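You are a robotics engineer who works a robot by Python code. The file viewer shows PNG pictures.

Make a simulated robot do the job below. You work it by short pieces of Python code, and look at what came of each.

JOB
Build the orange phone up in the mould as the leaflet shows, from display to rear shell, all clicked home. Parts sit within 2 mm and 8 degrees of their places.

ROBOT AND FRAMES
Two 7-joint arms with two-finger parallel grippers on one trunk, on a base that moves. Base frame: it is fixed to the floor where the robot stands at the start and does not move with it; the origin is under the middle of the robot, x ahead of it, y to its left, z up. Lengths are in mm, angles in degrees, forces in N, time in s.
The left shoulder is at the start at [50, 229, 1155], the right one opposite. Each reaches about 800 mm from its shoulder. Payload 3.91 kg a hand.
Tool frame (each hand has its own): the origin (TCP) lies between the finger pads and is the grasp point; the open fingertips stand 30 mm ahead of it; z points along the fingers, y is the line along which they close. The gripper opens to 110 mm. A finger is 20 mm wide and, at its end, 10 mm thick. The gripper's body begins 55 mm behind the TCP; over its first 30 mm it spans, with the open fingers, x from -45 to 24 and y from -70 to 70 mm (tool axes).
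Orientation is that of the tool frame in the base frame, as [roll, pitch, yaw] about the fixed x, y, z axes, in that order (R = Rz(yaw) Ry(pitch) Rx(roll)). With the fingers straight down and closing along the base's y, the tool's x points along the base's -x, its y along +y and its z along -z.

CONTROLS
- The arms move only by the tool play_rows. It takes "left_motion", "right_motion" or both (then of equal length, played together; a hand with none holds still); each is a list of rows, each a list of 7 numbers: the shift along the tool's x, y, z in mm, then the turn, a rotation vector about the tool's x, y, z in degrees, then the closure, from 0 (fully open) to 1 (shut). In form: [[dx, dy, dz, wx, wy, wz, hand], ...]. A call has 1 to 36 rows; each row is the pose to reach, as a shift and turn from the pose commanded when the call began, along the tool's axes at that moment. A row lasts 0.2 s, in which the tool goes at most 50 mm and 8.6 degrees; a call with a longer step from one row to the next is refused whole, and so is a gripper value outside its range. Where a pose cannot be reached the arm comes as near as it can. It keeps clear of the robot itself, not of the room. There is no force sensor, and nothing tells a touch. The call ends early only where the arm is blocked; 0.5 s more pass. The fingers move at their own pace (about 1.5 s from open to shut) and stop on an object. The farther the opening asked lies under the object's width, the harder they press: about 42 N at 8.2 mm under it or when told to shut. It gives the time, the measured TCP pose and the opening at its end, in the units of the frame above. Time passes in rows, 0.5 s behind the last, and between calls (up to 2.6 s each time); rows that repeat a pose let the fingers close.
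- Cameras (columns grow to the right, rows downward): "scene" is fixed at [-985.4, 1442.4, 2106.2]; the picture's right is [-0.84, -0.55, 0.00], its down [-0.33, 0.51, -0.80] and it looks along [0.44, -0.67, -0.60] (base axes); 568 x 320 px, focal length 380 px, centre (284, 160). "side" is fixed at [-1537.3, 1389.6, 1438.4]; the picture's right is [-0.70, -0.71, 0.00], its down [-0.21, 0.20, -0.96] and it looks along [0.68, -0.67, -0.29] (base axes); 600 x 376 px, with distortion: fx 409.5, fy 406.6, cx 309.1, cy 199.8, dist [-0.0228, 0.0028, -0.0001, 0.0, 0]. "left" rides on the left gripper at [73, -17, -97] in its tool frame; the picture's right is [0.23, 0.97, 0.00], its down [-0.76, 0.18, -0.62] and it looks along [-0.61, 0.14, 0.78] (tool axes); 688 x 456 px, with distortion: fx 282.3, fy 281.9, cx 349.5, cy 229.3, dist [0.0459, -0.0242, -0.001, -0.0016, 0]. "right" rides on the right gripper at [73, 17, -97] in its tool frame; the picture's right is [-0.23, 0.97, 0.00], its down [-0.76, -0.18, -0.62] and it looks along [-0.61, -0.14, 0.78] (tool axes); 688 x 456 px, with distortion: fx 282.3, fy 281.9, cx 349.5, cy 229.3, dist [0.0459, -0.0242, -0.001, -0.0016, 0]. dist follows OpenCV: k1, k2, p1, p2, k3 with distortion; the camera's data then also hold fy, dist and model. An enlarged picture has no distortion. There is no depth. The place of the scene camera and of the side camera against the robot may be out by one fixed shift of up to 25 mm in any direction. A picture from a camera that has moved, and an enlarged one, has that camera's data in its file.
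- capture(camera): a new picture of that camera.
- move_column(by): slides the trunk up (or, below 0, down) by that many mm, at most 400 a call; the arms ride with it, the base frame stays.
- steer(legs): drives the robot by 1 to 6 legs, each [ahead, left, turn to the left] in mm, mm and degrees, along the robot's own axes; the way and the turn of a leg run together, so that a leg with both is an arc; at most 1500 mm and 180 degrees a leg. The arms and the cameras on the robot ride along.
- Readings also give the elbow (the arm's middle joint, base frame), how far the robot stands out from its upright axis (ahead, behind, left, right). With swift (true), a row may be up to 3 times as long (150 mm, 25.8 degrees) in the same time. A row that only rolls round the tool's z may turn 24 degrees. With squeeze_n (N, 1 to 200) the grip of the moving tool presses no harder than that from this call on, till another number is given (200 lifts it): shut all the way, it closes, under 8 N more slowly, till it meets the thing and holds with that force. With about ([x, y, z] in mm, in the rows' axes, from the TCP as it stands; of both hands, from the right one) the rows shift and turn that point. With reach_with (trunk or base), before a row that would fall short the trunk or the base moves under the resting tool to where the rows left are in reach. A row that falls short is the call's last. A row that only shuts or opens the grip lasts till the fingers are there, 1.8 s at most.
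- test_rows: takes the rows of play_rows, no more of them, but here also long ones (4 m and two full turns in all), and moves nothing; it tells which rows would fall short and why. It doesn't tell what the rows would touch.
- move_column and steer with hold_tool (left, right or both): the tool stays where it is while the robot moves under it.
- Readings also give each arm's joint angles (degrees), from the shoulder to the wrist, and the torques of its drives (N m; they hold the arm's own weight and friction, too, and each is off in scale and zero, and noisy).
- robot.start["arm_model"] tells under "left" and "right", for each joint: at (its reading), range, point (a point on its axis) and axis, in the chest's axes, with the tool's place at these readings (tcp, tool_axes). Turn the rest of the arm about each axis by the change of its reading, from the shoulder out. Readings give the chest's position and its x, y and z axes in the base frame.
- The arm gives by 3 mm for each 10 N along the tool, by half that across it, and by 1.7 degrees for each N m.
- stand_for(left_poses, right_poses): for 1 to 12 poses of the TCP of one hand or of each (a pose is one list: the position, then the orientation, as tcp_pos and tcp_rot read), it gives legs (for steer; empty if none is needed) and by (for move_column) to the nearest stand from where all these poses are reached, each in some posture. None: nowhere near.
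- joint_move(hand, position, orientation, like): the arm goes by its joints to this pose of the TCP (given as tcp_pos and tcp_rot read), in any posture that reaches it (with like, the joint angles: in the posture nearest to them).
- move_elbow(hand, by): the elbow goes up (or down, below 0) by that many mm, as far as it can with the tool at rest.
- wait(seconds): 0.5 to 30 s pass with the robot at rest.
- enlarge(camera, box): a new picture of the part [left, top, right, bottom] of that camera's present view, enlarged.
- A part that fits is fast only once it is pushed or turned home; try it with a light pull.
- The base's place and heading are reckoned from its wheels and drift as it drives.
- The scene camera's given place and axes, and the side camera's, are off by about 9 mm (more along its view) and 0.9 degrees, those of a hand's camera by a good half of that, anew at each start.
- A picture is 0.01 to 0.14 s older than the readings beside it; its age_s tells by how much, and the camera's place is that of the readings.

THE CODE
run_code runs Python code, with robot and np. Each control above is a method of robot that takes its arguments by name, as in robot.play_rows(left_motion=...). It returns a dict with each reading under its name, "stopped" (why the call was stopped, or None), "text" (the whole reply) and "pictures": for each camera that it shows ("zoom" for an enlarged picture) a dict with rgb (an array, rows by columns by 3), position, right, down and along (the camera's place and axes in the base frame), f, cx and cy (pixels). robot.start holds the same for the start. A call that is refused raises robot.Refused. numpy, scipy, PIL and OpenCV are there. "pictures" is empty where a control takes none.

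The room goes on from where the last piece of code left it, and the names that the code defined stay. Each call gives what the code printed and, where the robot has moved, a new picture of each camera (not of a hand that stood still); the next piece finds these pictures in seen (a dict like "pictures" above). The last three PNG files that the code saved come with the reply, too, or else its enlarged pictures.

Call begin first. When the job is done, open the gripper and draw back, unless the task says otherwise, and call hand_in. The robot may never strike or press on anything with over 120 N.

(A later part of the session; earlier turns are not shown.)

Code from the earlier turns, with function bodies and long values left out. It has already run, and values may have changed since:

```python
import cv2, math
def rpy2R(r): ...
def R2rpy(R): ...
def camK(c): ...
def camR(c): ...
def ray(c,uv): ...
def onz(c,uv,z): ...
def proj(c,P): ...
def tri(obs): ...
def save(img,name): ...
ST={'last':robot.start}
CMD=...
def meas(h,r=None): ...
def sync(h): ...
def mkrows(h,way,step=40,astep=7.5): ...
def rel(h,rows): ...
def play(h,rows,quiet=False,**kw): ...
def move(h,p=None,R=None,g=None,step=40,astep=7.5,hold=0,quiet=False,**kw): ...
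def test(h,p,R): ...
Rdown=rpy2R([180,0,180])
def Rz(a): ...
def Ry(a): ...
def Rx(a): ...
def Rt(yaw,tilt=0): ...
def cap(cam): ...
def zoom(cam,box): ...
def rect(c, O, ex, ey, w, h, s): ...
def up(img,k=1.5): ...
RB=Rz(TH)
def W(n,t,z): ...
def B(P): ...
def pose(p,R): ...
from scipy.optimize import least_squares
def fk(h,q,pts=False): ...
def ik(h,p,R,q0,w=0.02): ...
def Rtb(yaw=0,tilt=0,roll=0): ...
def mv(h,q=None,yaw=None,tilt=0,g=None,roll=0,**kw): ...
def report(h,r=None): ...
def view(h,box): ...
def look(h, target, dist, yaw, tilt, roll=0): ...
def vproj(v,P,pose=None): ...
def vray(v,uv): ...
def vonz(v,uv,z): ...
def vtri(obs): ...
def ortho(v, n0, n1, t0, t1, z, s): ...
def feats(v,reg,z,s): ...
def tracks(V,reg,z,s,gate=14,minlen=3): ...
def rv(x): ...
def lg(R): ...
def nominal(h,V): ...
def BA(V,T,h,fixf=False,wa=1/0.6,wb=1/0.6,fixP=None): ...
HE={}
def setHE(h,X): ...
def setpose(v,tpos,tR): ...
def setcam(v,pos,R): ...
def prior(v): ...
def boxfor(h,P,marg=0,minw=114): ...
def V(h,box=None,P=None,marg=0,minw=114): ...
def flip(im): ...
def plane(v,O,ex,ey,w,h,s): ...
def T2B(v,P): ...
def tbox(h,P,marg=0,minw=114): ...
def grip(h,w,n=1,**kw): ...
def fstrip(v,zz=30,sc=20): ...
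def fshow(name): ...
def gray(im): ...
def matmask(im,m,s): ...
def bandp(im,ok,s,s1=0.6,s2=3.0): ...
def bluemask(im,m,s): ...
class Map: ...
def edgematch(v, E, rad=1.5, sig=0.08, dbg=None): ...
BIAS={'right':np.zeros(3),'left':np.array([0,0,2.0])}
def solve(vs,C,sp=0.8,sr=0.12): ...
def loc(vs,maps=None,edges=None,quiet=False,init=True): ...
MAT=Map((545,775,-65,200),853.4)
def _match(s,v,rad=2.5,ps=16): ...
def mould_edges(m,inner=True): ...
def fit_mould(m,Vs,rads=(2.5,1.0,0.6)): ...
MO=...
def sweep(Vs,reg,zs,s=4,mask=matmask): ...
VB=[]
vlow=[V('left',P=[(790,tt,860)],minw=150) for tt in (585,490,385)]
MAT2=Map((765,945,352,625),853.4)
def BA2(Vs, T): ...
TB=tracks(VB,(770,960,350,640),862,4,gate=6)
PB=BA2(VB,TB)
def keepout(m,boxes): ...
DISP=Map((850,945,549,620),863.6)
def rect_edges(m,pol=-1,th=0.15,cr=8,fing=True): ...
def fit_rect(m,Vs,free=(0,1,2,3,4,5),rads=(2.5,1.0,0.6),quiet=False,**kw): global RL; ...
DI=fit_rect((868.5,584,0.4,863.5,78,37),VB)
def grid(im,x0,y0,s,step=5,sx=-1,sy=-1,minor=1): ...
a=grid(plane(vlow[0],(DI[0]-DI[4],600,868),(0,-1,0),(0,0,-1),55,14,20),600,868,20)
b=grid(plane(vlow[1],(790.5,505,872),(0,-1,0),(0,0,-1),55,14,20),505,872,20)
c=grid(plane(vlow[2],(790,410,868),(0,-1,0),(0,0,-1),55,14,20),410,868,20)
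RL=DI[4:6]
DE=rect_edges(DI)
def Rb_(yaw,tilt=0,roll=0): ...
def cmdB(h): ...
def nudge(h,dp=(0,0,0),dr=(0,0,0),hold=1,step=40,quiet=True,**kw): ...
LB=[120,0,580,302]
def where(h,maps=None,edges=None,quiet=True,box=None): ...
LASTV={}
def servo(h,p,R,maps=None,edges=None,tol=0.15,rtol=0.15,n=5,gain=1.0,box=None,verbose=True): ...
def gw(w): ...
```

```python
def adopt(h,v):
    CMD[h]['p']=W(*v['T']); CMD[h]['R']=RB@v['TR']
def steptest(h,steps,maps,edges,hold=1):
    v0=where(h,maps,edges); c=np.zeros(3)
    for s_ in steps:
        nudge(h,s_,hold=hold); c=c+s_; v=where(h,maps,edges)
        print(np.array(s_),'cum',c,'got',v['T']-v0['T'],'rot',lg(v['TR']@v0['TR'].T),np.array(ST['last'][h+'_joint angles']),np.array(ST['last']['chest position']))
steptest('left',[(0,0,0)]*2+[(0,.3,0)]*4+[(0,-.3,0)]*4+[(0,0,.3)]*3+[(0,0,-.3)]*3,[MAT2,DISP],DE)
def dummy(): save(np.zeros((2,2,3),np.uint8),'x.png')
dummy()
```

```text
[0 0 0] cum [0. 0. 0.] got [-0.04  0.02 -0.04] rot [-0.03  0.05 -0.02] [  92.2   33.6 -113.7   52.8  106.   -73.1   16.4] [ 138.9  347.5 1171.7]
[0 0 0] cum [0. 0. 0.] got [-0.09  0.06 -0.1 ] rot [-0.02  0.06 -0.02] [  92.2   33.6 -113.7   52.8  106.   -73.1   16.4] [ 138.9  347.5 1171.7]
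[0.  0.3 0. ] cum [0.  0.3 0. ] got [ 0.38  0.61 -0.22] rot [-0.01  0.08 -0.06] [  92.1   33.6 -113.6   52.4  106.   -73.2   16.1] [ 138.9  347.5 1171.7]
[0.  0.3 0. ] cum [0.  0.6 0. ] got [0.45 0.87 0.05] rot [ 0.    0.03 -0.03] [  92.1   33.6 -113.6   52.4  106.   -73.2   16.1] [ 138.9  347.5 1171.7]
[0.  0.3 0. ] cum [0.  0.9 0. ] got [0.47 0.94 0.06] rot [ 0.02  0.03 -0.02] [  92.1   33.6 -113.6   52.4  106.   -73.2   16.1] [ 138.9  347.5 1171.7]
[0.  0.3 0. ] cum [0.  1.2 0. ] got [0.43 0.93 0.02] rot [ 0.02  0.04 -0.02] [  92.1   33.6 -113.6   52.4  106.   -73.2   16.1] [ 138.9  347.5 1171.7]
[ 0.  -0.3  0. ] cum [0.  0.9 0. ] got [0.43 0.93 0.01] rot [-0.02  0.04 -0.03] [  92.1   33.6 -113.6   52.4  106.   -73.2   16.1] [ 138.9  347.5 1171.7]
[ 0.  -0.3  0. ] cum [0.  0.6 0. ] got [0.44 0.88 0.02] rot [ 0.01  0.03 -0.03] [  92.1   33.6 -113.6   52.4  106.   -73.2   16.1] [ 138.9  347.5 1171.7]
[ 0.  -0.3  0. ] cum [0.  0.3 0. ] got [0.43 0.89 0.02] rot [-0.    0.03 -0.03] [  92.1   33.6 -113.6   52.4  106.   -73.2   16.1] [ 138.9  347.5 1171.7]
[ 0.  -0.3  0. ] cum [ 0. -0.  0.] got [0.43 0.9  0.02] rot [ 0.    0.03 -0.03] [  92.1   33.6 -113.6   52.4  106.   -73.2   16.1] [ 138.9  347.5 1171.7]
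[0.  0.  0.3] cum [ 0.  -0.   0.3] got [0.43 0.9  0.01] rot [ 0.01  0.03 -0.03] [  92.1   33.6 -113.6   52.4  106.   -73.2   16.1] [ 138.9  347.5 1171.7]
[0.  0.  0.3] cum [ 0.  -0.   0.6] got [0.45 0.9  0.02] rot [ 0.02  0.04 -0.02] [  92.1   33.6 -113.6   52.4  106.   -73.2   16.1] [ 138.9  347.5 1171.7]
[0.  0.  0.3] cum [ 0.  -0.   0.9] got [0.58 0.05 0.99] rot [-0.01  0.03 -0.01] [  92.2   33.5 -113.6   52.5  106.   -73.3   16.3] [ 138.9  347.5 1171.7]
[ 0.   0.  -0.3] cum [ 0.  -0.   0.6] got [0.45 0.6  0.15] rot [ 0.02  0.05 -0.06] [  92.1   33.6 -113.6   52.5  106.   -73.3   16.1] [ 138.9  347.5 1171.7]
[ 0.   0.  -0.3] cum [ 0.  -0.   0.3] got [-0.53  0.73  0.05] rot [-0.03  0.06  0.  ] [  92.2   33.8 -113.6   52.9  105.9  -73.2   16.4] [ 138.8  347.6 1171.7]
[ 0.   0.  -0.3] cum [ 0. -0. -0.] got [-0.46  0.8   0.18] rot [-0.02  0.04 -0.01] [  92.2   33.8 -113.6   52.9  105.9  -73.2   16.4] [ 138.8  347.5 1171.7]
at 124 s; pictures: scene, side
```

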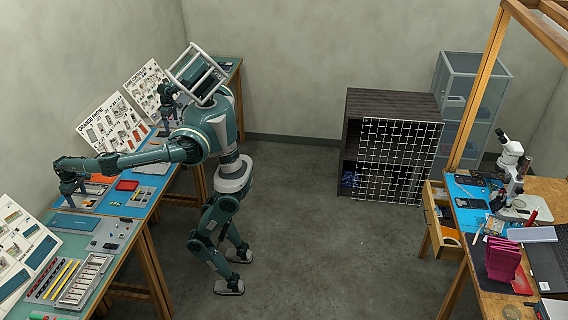

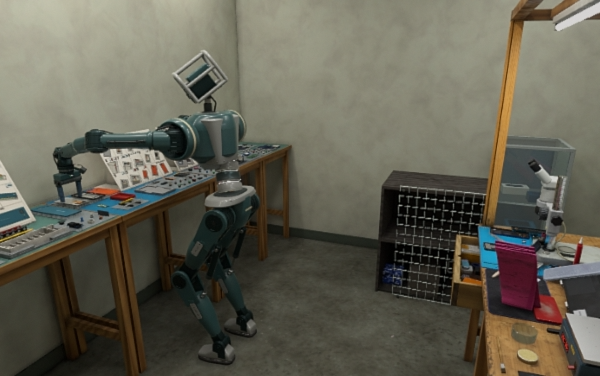

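```python
def hop(h,dp=(0,0,0),dr=(0,0,0),upv=(0,0,6),nd=3,hold=1):
    p,R=cmdB(h); p=p+np.array(dp); R=RB@rv(dr)@R; g=CMD[h]['g']; upv=np.array(upv,float)
    rows=[(W(*(p+upv)),R,g)]*2+[(W(*(p+upv*(1-(i+1)/nd))),R,g) for i in range(nd)]+[(W(*p),R,g)]*hold
    return play(h,rows,quiet=True)
def hoptest(h,steps,maps,edges,**kw):
    v0=where(h,maps,edges); c=np.zeros(3)
    for s_ in steps:
        hop(h,s_,**kw); c=c+s_; v=where(h,maps,edges)
        print(np.array(s_),'cum',c,'got-cum',v['T']-v0['T']-c,'rot',lg(v['TR']@v0['TR'].T),np.array(ST['last'][h+'_joint angles']),np.array(ST['last']['chest position']))
hoptest('left',[(0,0,0)]*3+[(0,.3,0)]*2+[(0,-.3,0)]*2+[(.3,0,0)]*2+[(-.6,0,0)],[MAT2,DISP],DE)
dummy()
```

```text
[0 0 0] cum [0. 0. 0.] got-cum [ 0.95 -0.2  -0.66] rot [ 0.06 -0.01 -0.02] [  91.9   33.6 -113.3   52.4  105.7  -73.3   16.2] [ 138.9  347.5 1171.7]
[0 0 0] cum [0. 0. 0.] got-cum [ 0.68 -0.61  0.28] rot [ 0.02 -0.   -0.03] [  91.9   33.6 -113.4   52.5  105.8  -73.1   16.2] [ 136.8  347.3 1172.6]
[0 0 0] cum [0. 0. 0.] got-cum [ 0.99 -0.02  0.09] rot [ 0.04  0.01 -0.03] [  91.7   33.6 -113.1   52.3  105.6  -73.3   16.1] [ 136.7  347.3 1172.6]
[0.  0.3 0. ] cum [0.  0.3 0. ] got-cum [ 0.72 -0.16 -1.  ] rot [ 0.03  0.03 -0.02] [  91.5   33.6 -112.8   52.3  105.4  -73.3   16.1] [ 136.8  347.3 1172.6]
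[0.  0.3 0. ] cum [0.  0.6 0. ] got-cum [ 0.86 -0.26  0.03] rot [ 0.   -0.01 -0.04] [  91.7   33.5 -113.6   52.3  105.9  -72.9   16. ] [ 137.9  347.  1174.4]
[ 0.  -0.3  0. ] cum [0.  0.3 0. ] got-cum [ 0.74 -0.38 -0.83] rot [-0.01  0.03 -0.02] [  91.5   33.5 -113.3   52.2  105.7  -73.    16.1] [ 137.9  347.  1174.5]
[ 0.  -0.3  0. ] cum [0. 0. 0.] got-cum [ 0.64  0.14 -0.21] rot [ 0.03  0.01 -0.02] [  91.4   33.6 -113.    52.3  105.5  -73.1   16.1] [ 137.9  346.9 1174.5]
[0.3 0.  0. ] cum [0.3 0.  0. ] got-cum [ 0.71 -0.41 -0.49] rot [ 0.06  0.   -0.05] [  91.3   33.5 -112.7   52.2  105.2  -73.2   16.1] [ 138.   347.  1174.5]
[0.3 0.  0. ] cum [0.6 0.  0. ] got-cum [ 1.26  0.08 -0.41] rot [ 0.05 -0.02 -0.03] [  91.1   33.4 -112.3   51.7  105.1  -73.4   15.9] [ 137.9  346.9 1174.5]
[-0.6  0.   0. ] cum [0. 0. 0.] got-cum [ 1.24 -0.16 -0.06] rot [ 0.02  0.   -0.03] [  91.1   33.6 -112.1   52.1  104.8  -73.5   16.1] [ 137.9  346.9 1174.5]
at 138 s; pictures: scene, side
```

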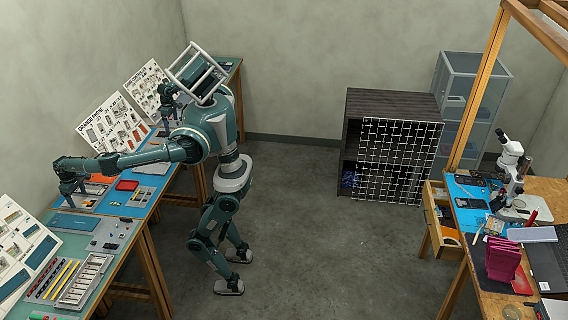

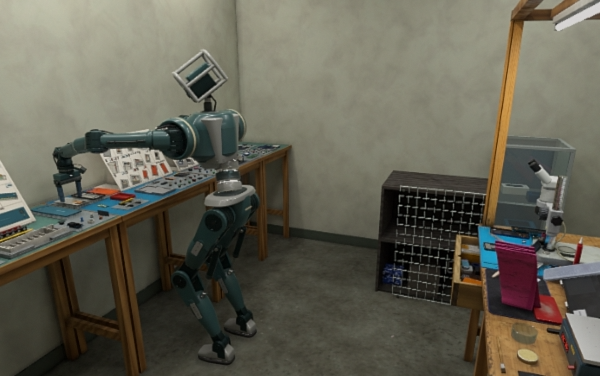

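```python
def servo(h,p,R,maps=None,edges=None,tol=(0.25,0.25,0.3),rtol=0.25,n=6,box=None,verbose=True,upv=(0,0,4),gain=0.75):
    p=np.array(p,float)
    for i in range(n+1):
        v=where(h,maps,edges,box=box); e=p-v['T']; er=lg(R@v['TR'].T)
        if verbose: print('  servo',v['T'],'e',e,'er',er,'cmd-T',cmdB(h)[0]-v['T'])
        if not v['ok'] or ((abs(e)<tol).all() and abs(er).max()<rtol) or i==n: break
        k=1.0 if abs(e).max()>1 else gain
        r=hop(h,e*k,er*k,upv=upv,nd=2)
        if r['stopped']: break
    return v
v=where('left',[MAT2,DISP],DE); adopt('left',v)
mv('left',(DI[0],DI[1],890.8),DI[2],step=4,hold=1)
v=servo('left',(DI[0],DI[1],890.6),Rb_(DI[2]),[MAT2,DISP],DE,tol=(0.5,0.3,0.35))
save(v['rgb'],'a.png')
```

```text
left t 139.0 B [869.14 584.16 889.4 ] err [ 0.51 -0.11 -1.4 ] rerr [0.2  0.   0.12] w 83.5 stop None
  servo [868.46 584.49 889.69] e [ 0.17 -0.21  0.91] er [-0.05  0.03 -0.15] cmd-T [ 0.17 -0.21  1.11]
  servo [868.67 583.87 890.57] e [-0.04  0.4   0.03] er [0.03 0.02 0.34] cmd-T [0.09 0.24 0.91]
  servo [868.49 584.72 891.13] e [ 0.15 -0.45 -0.53] er [ 0.03  0.03 -0.15] cmd-T [ 0.25 -0.31  0.37]
  servo [868.83 584.23 890.49] e [-0.2   0.05  0.11] er [ 0.    0.03 -0.17] cmd-T [ 0.02 -0.15  0.62]
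at 142 s; pictures: scene, left, side, a.png
```

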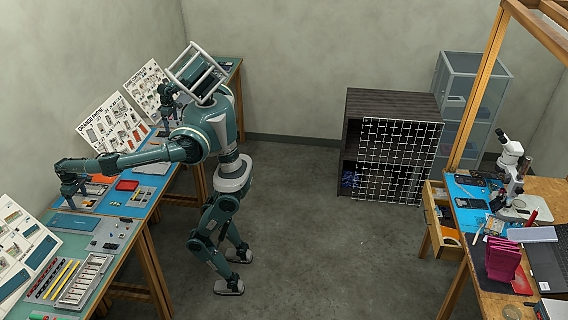

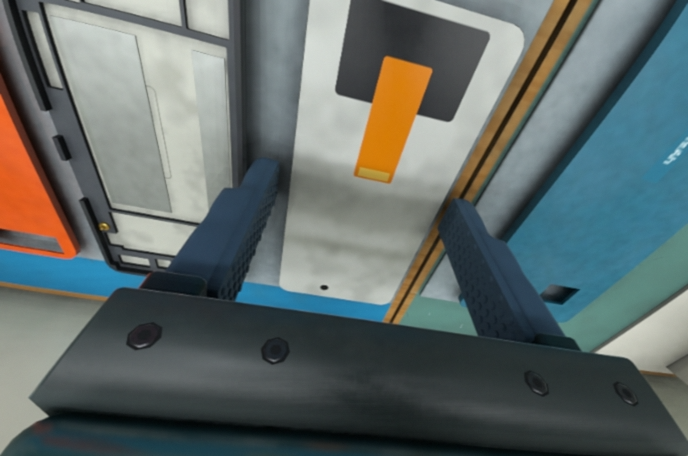

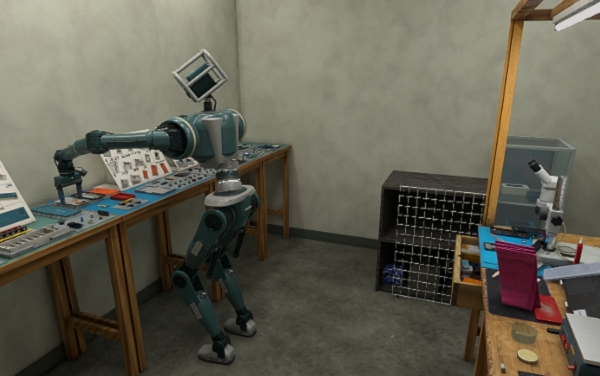

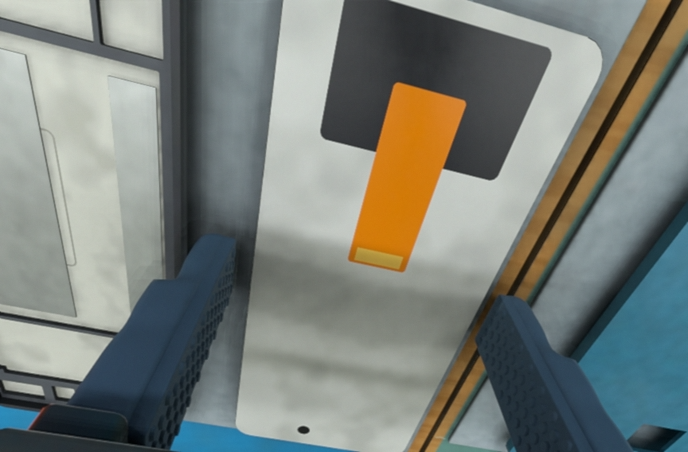

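```python
r=move('left',g=gw(60),hold=3,squeeze_n=12); 
vg=where('left',[MAT2,DISP],DE,quiet=False); print('display in tool before lift',(np.array([DI[0],DI[1],DI[3]])-vg['T'])@vg['TR'])
nudge('left',(0,0,12),step=4,quiet=False)
def inhand(v,T0,R0,maps,edges):
    # pose of the tool in the object's own (old) frame; no priors from readings
    w=dict(v); setpose(w,T0,R0); h=w['h']; o=HE[h][0]
    for rad,er_ in ((3.0,1.8),(1.4,0.6)):
        C=[]
        for m in maps: C+=m.match(w,rad)
        C+=edgematch(w,edges,er_)
        P=np.array([c[0] for c in C]);N=np.array([c[1] for c in C]);D=np.array([c[2] for c in C])
        def er(x):
            R=rv(x[3:])@R0; c=T0+x[:3]+R@o; d=D@R.T; Q=c+d*((P[:,2]-c[2])/d[:,2])[:,None]; return np.r_[((Q-P)*N).sum(1),x*0.01]
        s=least_squares(er,np.zeros(6),loss='cauchy',f_scale=0.2*er_); x=s.x; setpose(w,T0+x[:3],rv(x[3:])@R0)
    print('inhand d',x,len(C),np.median(abs(s.fun)))
    return w
v=V('left',LB); wD=inhand(v,vg['T'],vg['TR'],[DISP],DE)
save(v['rgb'],'a.png')
```

```text
left t 144.2 B [869.35 583.18 890.3 ] err [ 0.5  -0.9  -0.81] rerr [-0.01 -0.15  0.09] w 73.2 stop None
  loc T [868.92 584.57 890.58] d [-0.8   0.93 -0.45  0.04  0.03  0.03] sd [0.07 0.05 0.05] n 16 69 med 0.022
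display in tool before lift [ 0.31 -0.3  27.2 ]
left t 145.1 B [868.65 582.62 901.3 ] err [-0.2  -1.45 -1.81] rerr [-0.01 -0.15  0.19] w 73.2 stop None
inhand d [-0.03 -0.07 -0.02  0.11 -0.03 -0.  ] 98 0.02700976893694473
at 145 s; pictures: scene, left, side, a.png
```

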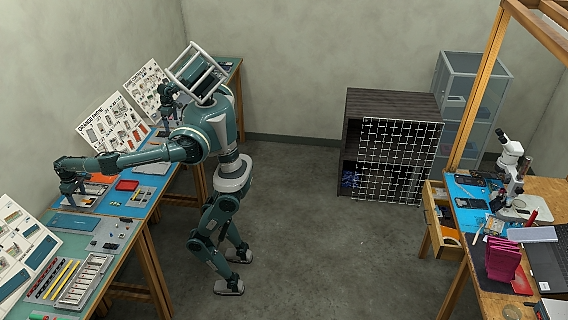

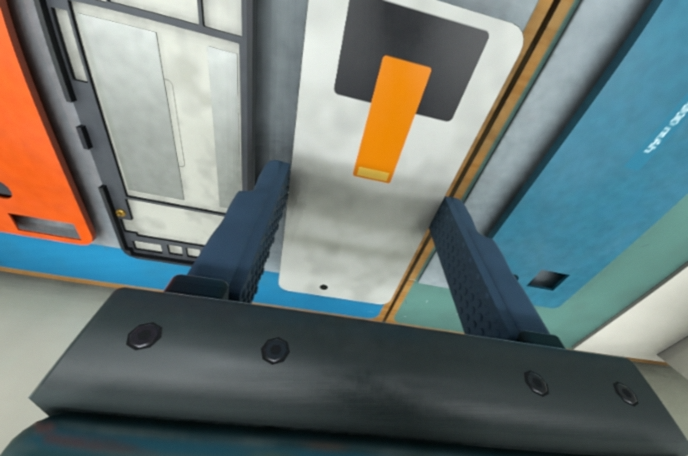

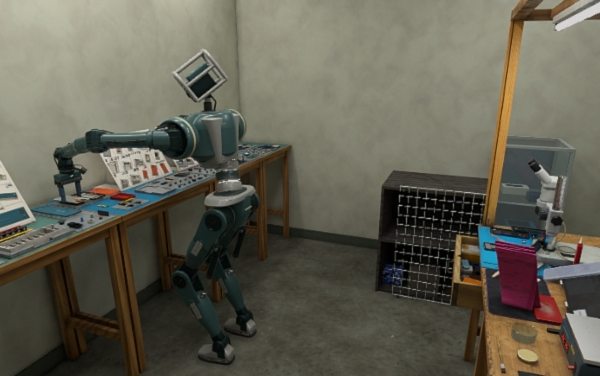

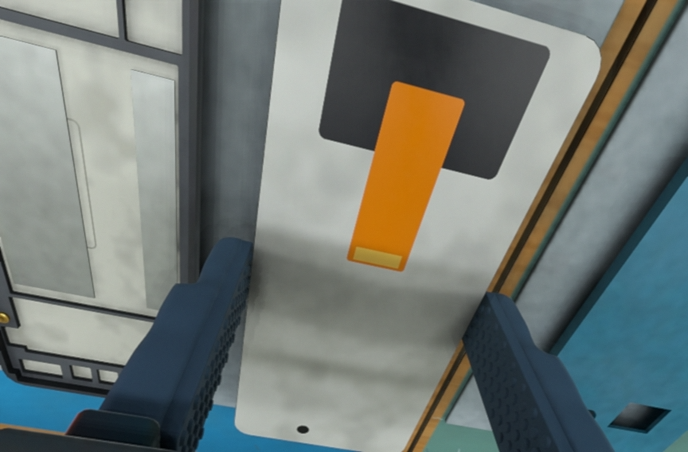

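```python
def held_from(w,c,yaw): # object frame in tool
    return (np.array(c)-w['T'])@w['TR'], w['TR'].T@Rz(yaw)
def toolfor(H,c,yaw,Ro=None):
    R=(Rz(yaw) if Ro is None else Ro)@H[1].T; return np.array(c)-R@H[0],R
def objpose(H,v): return v['T']+v['TR']@H[0], lg(v['TR']@H[1])
HD=held_from(wD,(DI[0],DI[1],DI[3]),DI[2]); print(HD[0],lg(HD[1]@Rdown.T))
def go(h,p,R,**kw): return move(h,W(*p),RB@R,**kw)
mv('left',(868,584,950),step=20,quiet=True)
mv('left',(670,560,960),step=30,quiet=True)
EO=mould_edges(MO,False)
p,R=toolfor(HD,(MO[0],MO[1],864.54+1.8+4),MO[2])
go('left',p+[0,0,60],R,step=30,quiet=True)
go('left',p+[0,0,6],R,step=15,hold=1)
v=where('left',[MAT],EO,quiet=False); print(objpose(HD,v))
save(v['rgb'],'a.png')
```

```text
[ 0.3  -0.28 27.18] [0.14 0.09 0.12]
left t 151.6 B [646.96 275.08 900.7 ] err [-0.64  1.03 -2.82] rerr [-0.14  0.09  0.01] w 73.2 stop None
  loc T [647.99 274.13 901.15] d [ 0.73 -0.7  -0.31 -0.03  0.06 -0.02] sd [0.05 0.05 0.04] n 35 48 med 0.060
(array([647.66, 273.79, 873.97]), array([-0.25,  0.15,  0.5 ]))
at 152 s; pictures: scene, left, side, a.png
```

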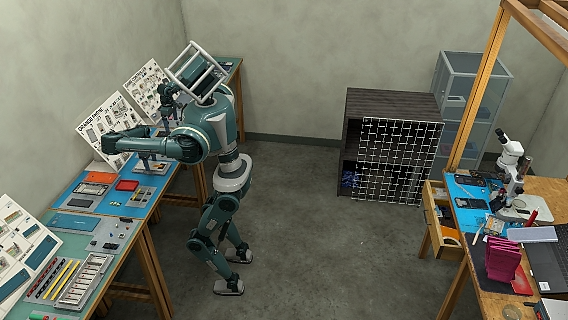

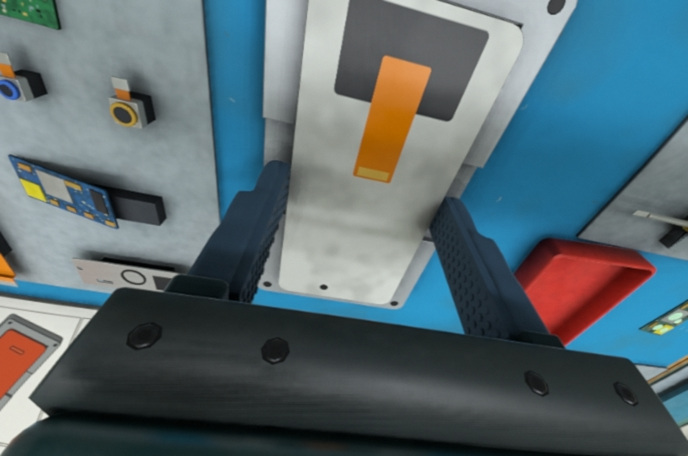

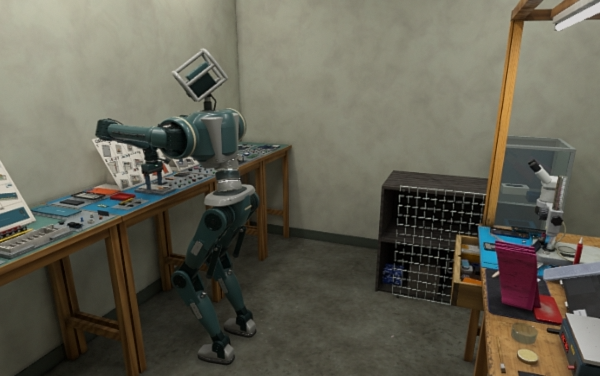

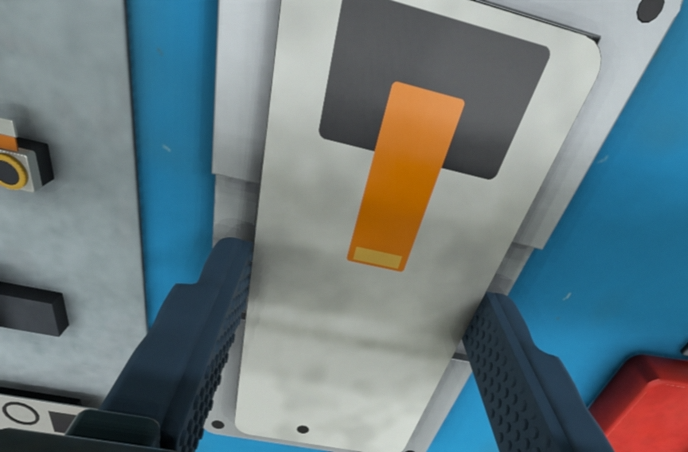

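```python
adopt('left',v)
p,R=toolfor(HD,(MO[0],MO[1],864.54+1.8+1.5),MO[2])
go('left',p,R,step=3,hold=1,quiet=True)
v=servo('left',p,R,[MAT],EO,tol=(0.25,0.2,0.6),rtol=0.2)
print(objpose(HD,v))
save(v['rgb'],'a.png')
```

```text
servo [646.91 273.4  895.8 ] e [ 0.68  0.65 -0.77] er [-0.4   0.37 -0.05] cmd-T [ 0.68  0.65 -0.77]
  servo [648.05 274.5  895.05] e [-0.45 -0.46 -0.03] er [ 0.2  -0.08 -0.03] cmd-T [ 0.06  0.03 -0.61]
  servo [647.06 273.7  895.24] e [ 0.54  0.34 -0.21] er [-0.32 -0.13  0.47] cmd-T [ 0.71  0.49 -0.81]
  servo [647.78 275.13 895.2 ] e [-0.18 -1.09 -0.18] er [ 0.14 -0.04 -0.05] cmd-T [ 0.39 -0.69 -0.94]
  servo [647.89 273.61 895.13] e [-0.29  0.43 -0.11] er [ 0.17 -0.04 -0.04] cmd-T [ 0.11 -0.26 -1.05]
  servo [647.47 274.13 894.48] e [ 0.13 -0.09  0.55] er [-0.2   0.15 -0.05] cmd-T [ 0.31 -0.45 -0.47]
(array([647.29, 274.01, 867.29]), array([ 0.19, -0.15,  0.51]))
at 158 s; pictures: scene, left, side, a.png
```

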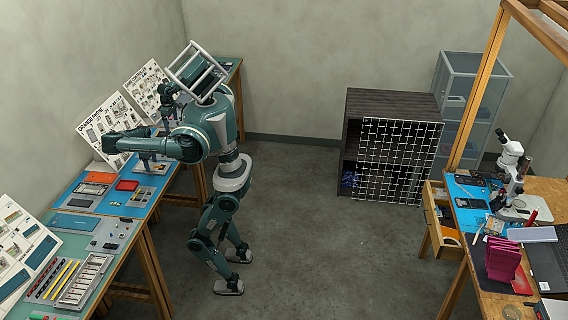

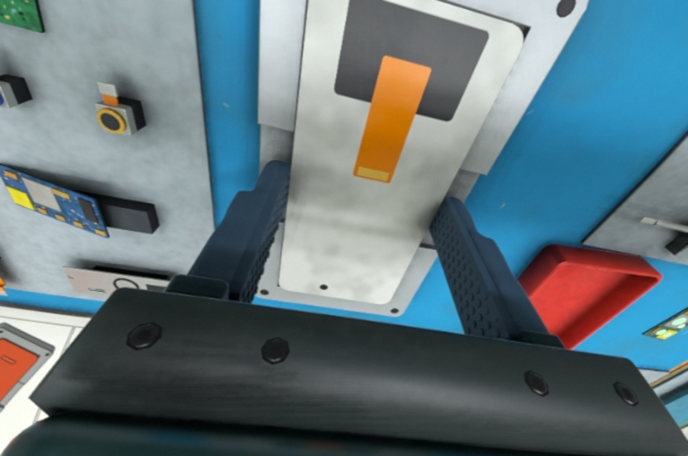

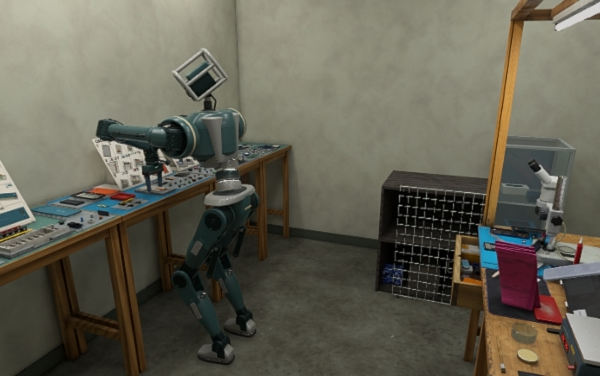

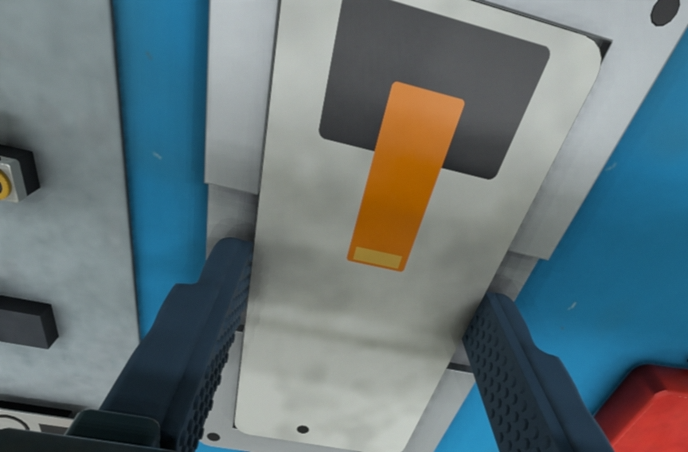

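```python
for dz in (2.5,1.5,1.0):
    nudge('left',(0,0,-dz),step=1.3); v=where('left',[MAT],EO); w=inhand(v,wD['T'],wD['TR'],[DISP],DE)
    print('T',v['T'],'cmd',cmdB('left')[0],objpose(held_from(w,(DI[0],DI[1],DI[3]),DI[2]),v),ST['last']['left_joint torques'])
save(v['rgb'],'a.png')
```

```text
inhand d [-0.01  0.13  0.07 -0.17 -0.06  0.02] 108 0.03147869014464553
T [647.73 274.16 891.96] cmd [647.78 273.68 891.51] (array([647.56, 273.97, 864.7 ]), array([ 0.33, -0.15,  0.5 ])) [12.81, 0.02, 5.96, 0.04, -0.05, 0.01, -0.06]
inhand d [-0.1   0.05  0.02 -0.13 -0.03  0.  ] 115 0.036128697838670044
T [647.07 273.93 890.81] cmd [647.78 273.68 890.01] (array([647.01, 273.79, 863.61]), array([ 0.29, -0.19,  0.49])) [12.48, 0.07, 5.9, 0.06, 0.14, -0.08, -0.12]
inhand d [-0.    0.03  0.   -0.1  -0.01  0.  ] 115 0.029210203038150057
T [647.07 273.98 890.63] cmd [647.78 273.68 889.01] (array([646.92, 273.81, 863.44]), array([ 0.19, -0.21,  0.51])) [11.76, 0.68, 5.5, 0.39, -0.02, 0.1, -0.13]
at 160 s; pictures: scene, left, side, a.png
```

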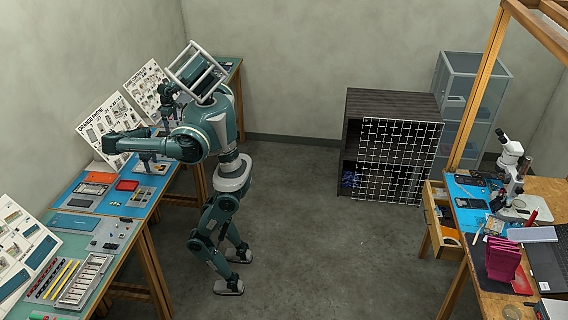

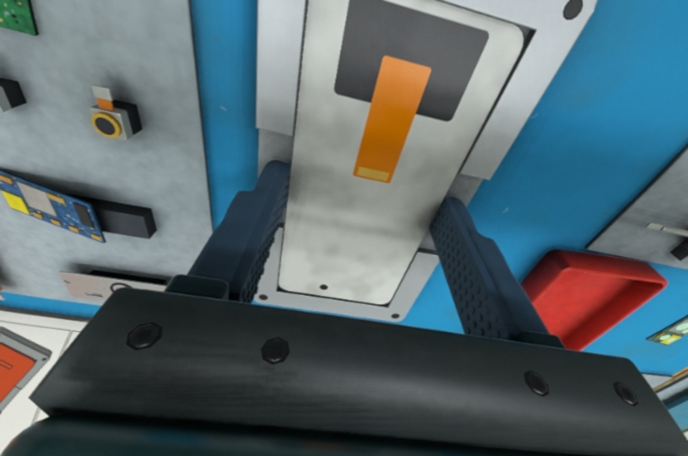

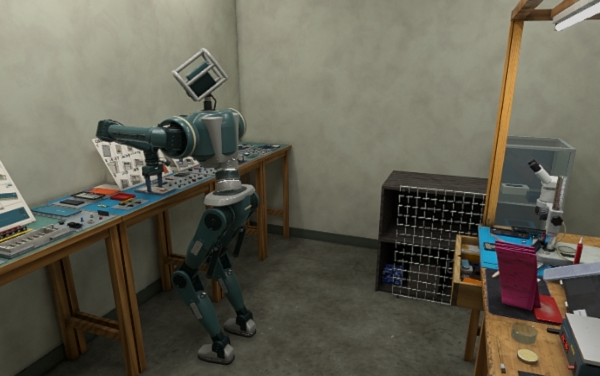

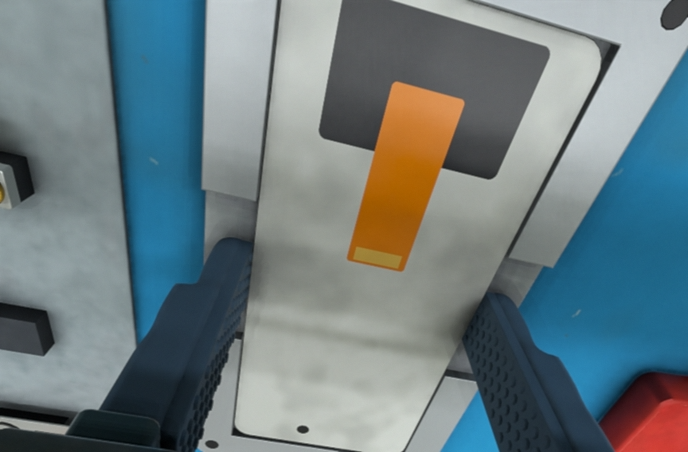

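```python
nudge('left',(0,0,1.8)); grip('left',80,1)
nudge('left',(0,0,20),step=7)
v=where('left',[MAT],EO,quiet=False)
w=inhand(v,wD['T']+[0,0,21.5],wD['TR'],[DISP],DE); print(objpose(held_from(w,(DI[0],DI[1],DI[3]),DI[2]),v))
save(v['rgb'],'a.png')
```

```text
loc T [647.01 273.55 911.32] d [ 0.5   0.21 -0.21 -0.03  0.09 -0.08] sd [0.05 0.05 0.04] n 31 73 med 0.049
inhand d [-0.33 -0.61  0.48  0.23 -0.18  0.02] 137 0.05191057292884607
(array([647.02, 273.87, 862.16]), array([-0.09,  0.09,  0.52]))
at 162 s; pictures: scene, left, side, a.png
```

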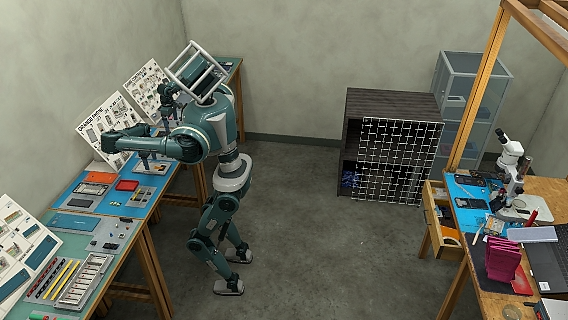

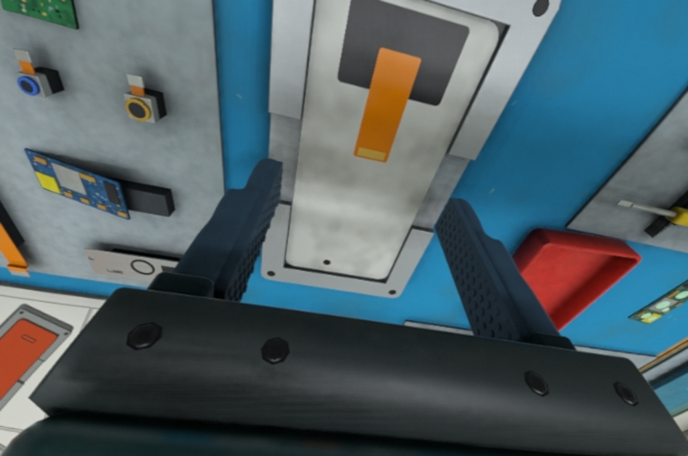

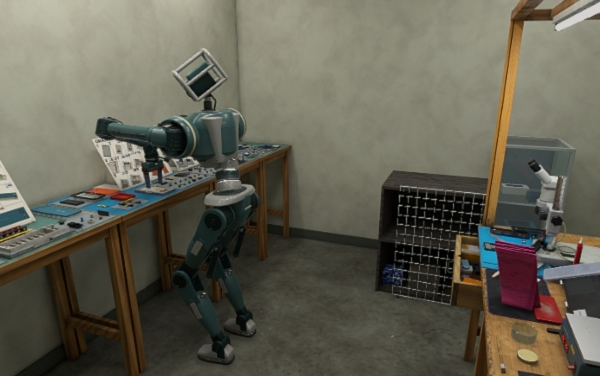

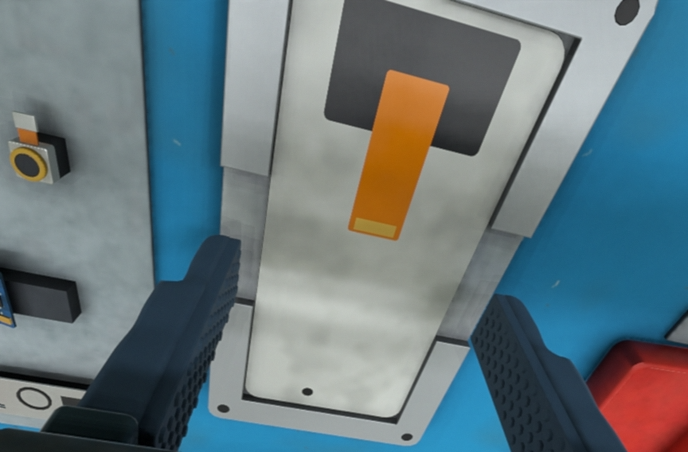

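```python
def jac(h,q):
    p0,R0=fk(h,q); J=[]
    for i in range(7):
        qq=np.array(q,float); qq[i]+=0.1; p,R=fk(h,qq); J.append(B(p-p0)/np.radians(0.1)/1000)
    return np.array(J)
def tq(h): return np.array(ST['last'][h+'_joint torques'])
def force(h,t0):
    J=jac(h,ST['last'][h+'_joint angles']); w=np.array([1,1,1.3,1.5,3,3,3.])
    return -np.linalg.lstsq(J*w[:,None],(tq(h)-t0)*w,rcond=None)[0]
TIP=30.35
adopt('left',v)
mv('left',(655,273.8,900),0.5,g=gw(3),hold=6,quiet=True)
v=where('left',[MAT],EO); adopt('left',v); print(v['T'])
mv('left',(655,273.8,894),step=2,hold=1,quiet=True); t0=tq('left')
for z in (891,889,887.5):
    mv('left',(655,273.8,z),step=1.5,hold=1,quiet=True); v=where('left',[MAT],EO); print(z,v['T'],force('left',t0))
mv('left',(647,273.8,911),step=6,g=gw(80),hold=4,quiet=True)
v=where('left',[MAT],EO,quiet=False)
w=inhand(v,wD['T']+v['T']-[647.07,274,889.3],wD['TR'],[DISP],DE); print(objpose(held_from(w,(DI[0],DI[1],DI[3]),DI[2]),v))
dummy()
```

```text
[655.16 274.19 899.8 ]
891 [654.78 273.07 892.38] [0.67 0.07 1.52]
889 [654.77 273.05 892.27] [-0.22  1.24  7.21]
887.5 [654.78 273.01 892.22] [-0.35  1.79  9.76]
  loc T [646.82 273.43 910.96] d [ 1.13 -0.54  0.09 -0.02  0.06 -0.02] sd [0.05 0.04 0.04] n 35 70 med 0.051
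inhand d [-0.21  0.28  0.08  0.11 -0.06 -0.19] 135 0.057532498951489194
(array([647.02, 273.41, 862.04]), array([-0.11,  0.01,  0.47]))
at 171 s; pictures: scene, side
```

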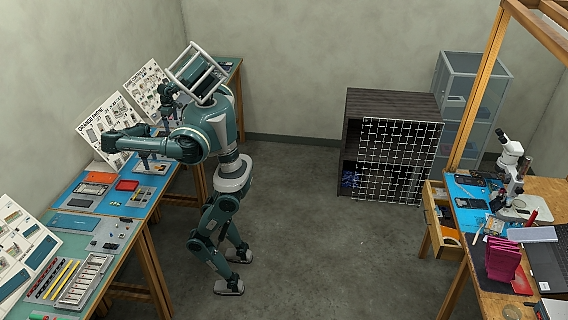

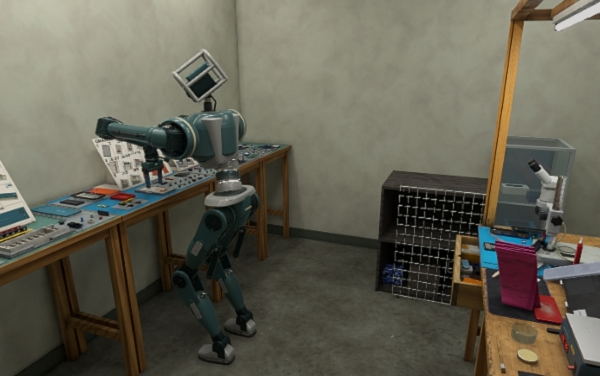

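```python
mv('left',(660,300,970),0,g=gw(110),quiet=True)
mv('left',(760,489,980),0,quiet=True)
VF=[]
for q,y,t in [((850,495,950),0,-14),((872,495,935),0,0),((800,495,950),-13,0),((850,520,945),-35,-8)]:
    print(test('left',W(*q),Rtb(y,t))[:100]); r=mv('left',q,y,t,hold=1,quiet=True)
    if r['stopped']: break
    v=V('left',[170,0,530,237]); VF.append(v)
MID=Map((797,942,458,522),862.35)
for v in VB: MID.add(v)
for v in VF: loc(v,[MAT2,MID],[])
reg=(780,955,442,537)
save(np.hstack([grid(ortho(v,*reg,867.6,4)[0],537,955,4,step=20,minor=5) for v in VF[:3]]),'a.png')
```

```text
every row is in reach
every row is in reach
every row is in reach
every row is in reach
  loc T [847.95 495.6  949.68] d [-0.29 -0.09 -0.2  -0.02 -0.02 -0.01] sd [0.19 0.18 0.28] n 15 0 med 0.046
  loc T [870.75 495.27 935.21] d [-1.13  0.05  0.68  0.04  0.03 -0.05] sd [0.13 0.15 0.21] n 28 0 med 0.077
  loc T [797.71 496.41 950.49] d [-0.65  0.01  0.17  0.03  0.03 -0.03] sd [0.31 0.2  0.37] n 14 0 med 0.081
  loc T [848.85 520.53 945.54] d [ 0.52 -0.12 -0.67 -0.02 -0.02  0.02] sd [0.2  0.19 0.32] n 18 0 med 0.095
at 178 s; pictures: scene, left, side, a.png
```

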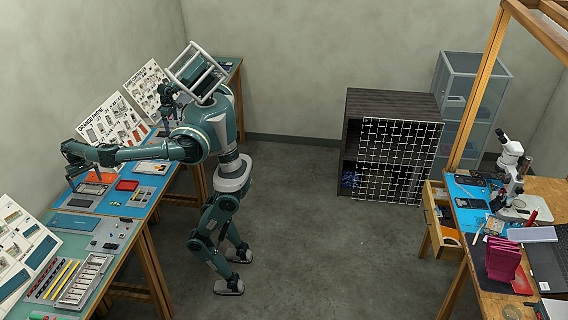

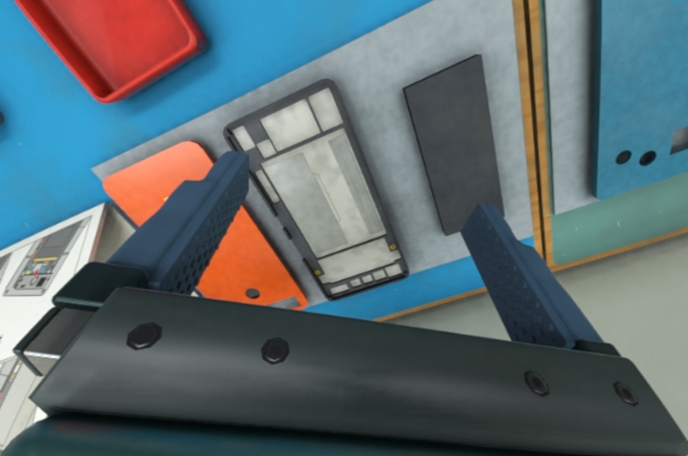

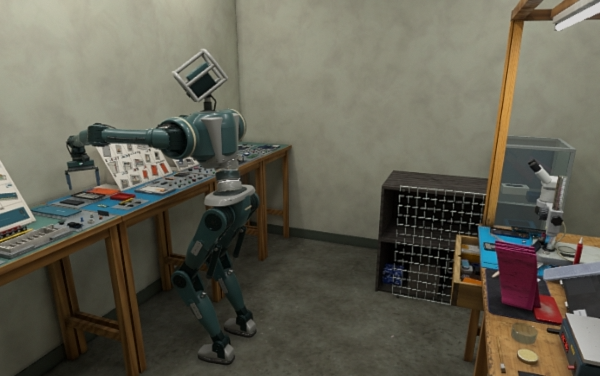

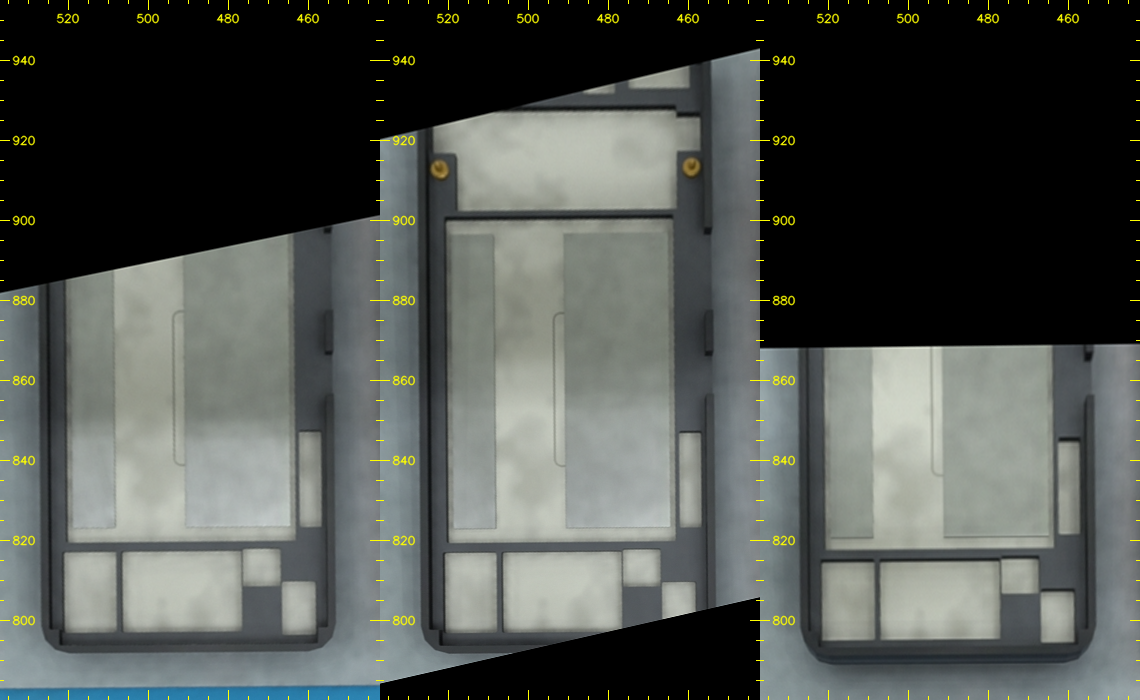

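```python
TF=tracks(VB+VF,(770,960,350,545),862.4,4,gate=4); print(len(TF),np.bincount([i for t in TF for i,_ in t]))
Vall=[dict(v) for v in VB+VF]
PF=BA2(Vall,TF)
print([np.round(v['pos'],0) for v in Vall])
MI=fit_rect((869.5,490.3,0.48,867.6,77.6,36.7),[Vall[i] for i in (3,6,7)],free=(0,1,2,4,5),pol=1,th=0.2,fing=False,rads=(1.5,.8,.6))
print('mid floor',sweep(Vall,(903,924,465,515),np.arange(858,868,1.)))
v=Vall[6]; a=grid(ortho(v,786,822,448,532,867.6,13)[0],532,822,13)
v=Vall[3]; b=grid(ortho(v,916,952,448,532,867.6,13)[0],532,952,13)
def bright(im,g=0.6): return (255*(im/255.)**g).astype('u1')
save(bright(np.vstack([b,a])),'a.png')
```

```text
156 [86 88 21 83 66 74 65 72 29 30]
[[-0.72 -0.16  0.59 -0.02  0.06  0.02]
 [ 0.06  0.14 -0.62 -0.01  0.02  0.03]
 [ 0.03 -0.17 -0.1   0.    0.    0.  ]
 [ 0.38  0.18 -0.38  0.05  0.    0.03]
 [ 0.45 -0.27  0.03 -0.02 -0.03 -0.  ]
 [ 0.59  0.31  0.47 -0.   -0.04  0.01]
 [-0.24 -0.07  0.15  0.01 -0.01 -0.02]
 [-1.07  0.19  0.78  0.01  0.02 -0.05]
 [-0.08 -0.01 -0.34  0.   -0.    0.03]
 [ 0.61 -0.13 -0.58  0.01 -0.05 -0.03]] 0.07111674038660606
[array([ 774.,  490., 1112.]), array([ 738.,  501., 1059.]), array([ 796.,  562., 1046.]), array([ 800.,  478., 1036.]), array([ 772.,  576., 1066.]), array([ 708.,  470., 1096.]), array([ 799.,  473., 1054.]), array([ 798.,  473., 1025.]), array([ 722.,  490., 1039.]), array([ 787.,  536., 1045.])]
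[836.55 490.39   0.41 867.6   44.64  36.83] 106 0.03407196706539517
mid floor (np.float64(862.3468021097118), np.float64(0.8805052432463452))
at 178 s; pictures: a.png
```

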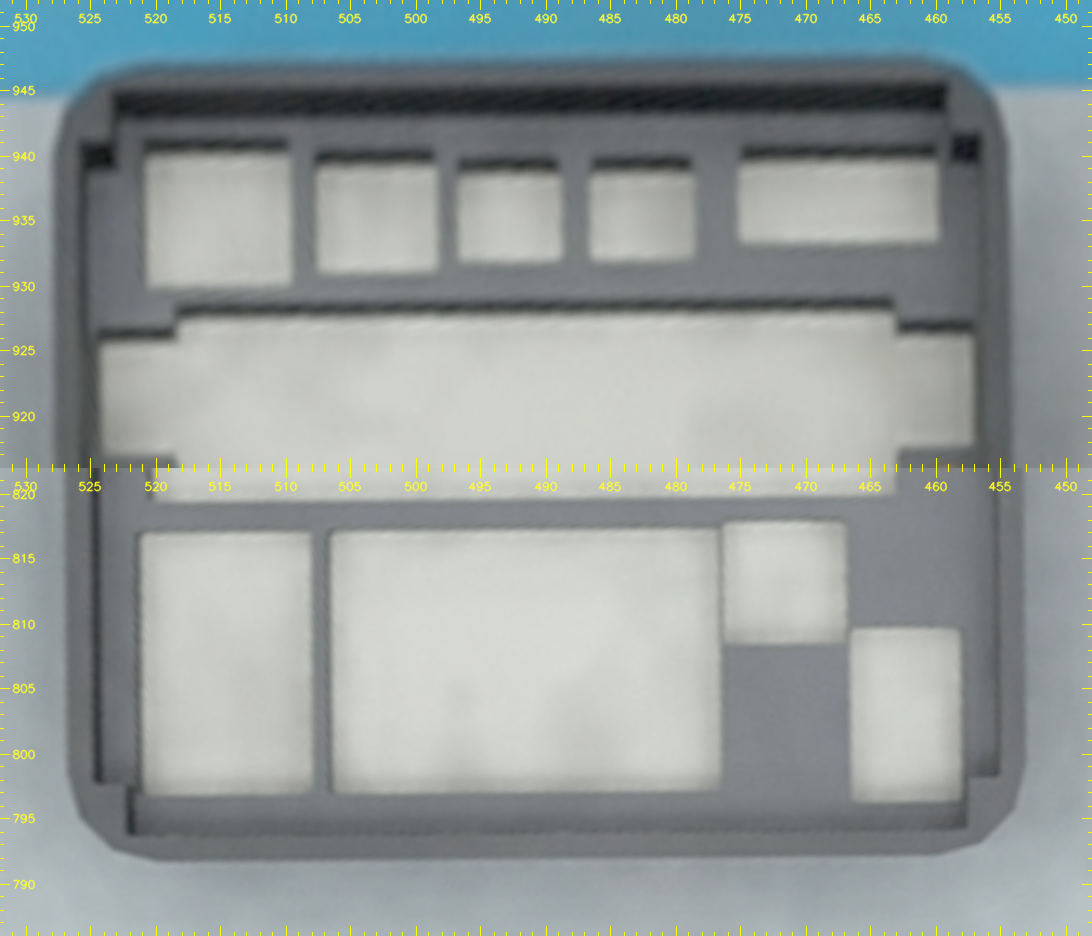

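```python
MI=np.array([869.65,490.55,0.45,867.6,77.75,36.83]); RL=MI[4:6]; FE=rect_edges(MI,pol=1,th=0.2,fing=False)
FE=[e for e in FE if not(e[1][1]<-0.9 and 852<e[0][0]<900)]
MID=Map((797,942,458,522),862.35); MAT2=Map((765,945,352,625),854.4)
for v in Vall: MID.add(v); MAT2.add(v)
keepout(MAT2,[(788,960,544,630),(788,960,450,529),(788,960,350,437)])
mv('left',(MI[0],MI[1],925),MI[2],g=gw(82),hold=2,quiet=True)
v=where('left',[MAT2,MID],FE,quiet=False); adopt('left',v)
mv('left',(MI[0],MI[1],903),MI[2],step=8,hold=1,quiet=True)
v=where('left',[MAT2,MID],FE,quiet=False); adopt('left',v)
mv('left',(MI[0],MI[1],892.7),MI[2],step=4,hold=1,quiet=True)
v=servo('left',(MI[0],MI[1],892.6),Rb_(MI[2]),[MAT2,MID],FE,tol=(0.6,0.35,0.35),rtol=0.35)
save(v['rgb'],'a.png')
```

```text
loc T [868.38 490.92 925.26] d [ 0.35  0.25 -0.37  0.02 -0.05 -0.13] sd [0.08 0.11 0.07] n 29 62 med 0.039
  loc T [869.81 490.46 902.86] d [ 0.19 -0.12 -0.52  0.05 -0.06 -0.06] sd [0.06 0.07 0.06] n 26 60 med 0.025
  servo [869.76 490.72 893.3 ] e [-0.11 -0.17 -0.7 ] er [ 0.02 -0.05  0.12] cmd-T [-0.11 -0.17 -0.6 ]
  servo [869.7  490.8  892.59] e [-0.05 -0.25  0.01] er [ 0.04 -0.03  0.11] cmd-T [-0.14 -0.38 -0.41]
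at 184 s; pictures: scene, left, side, a.png
```

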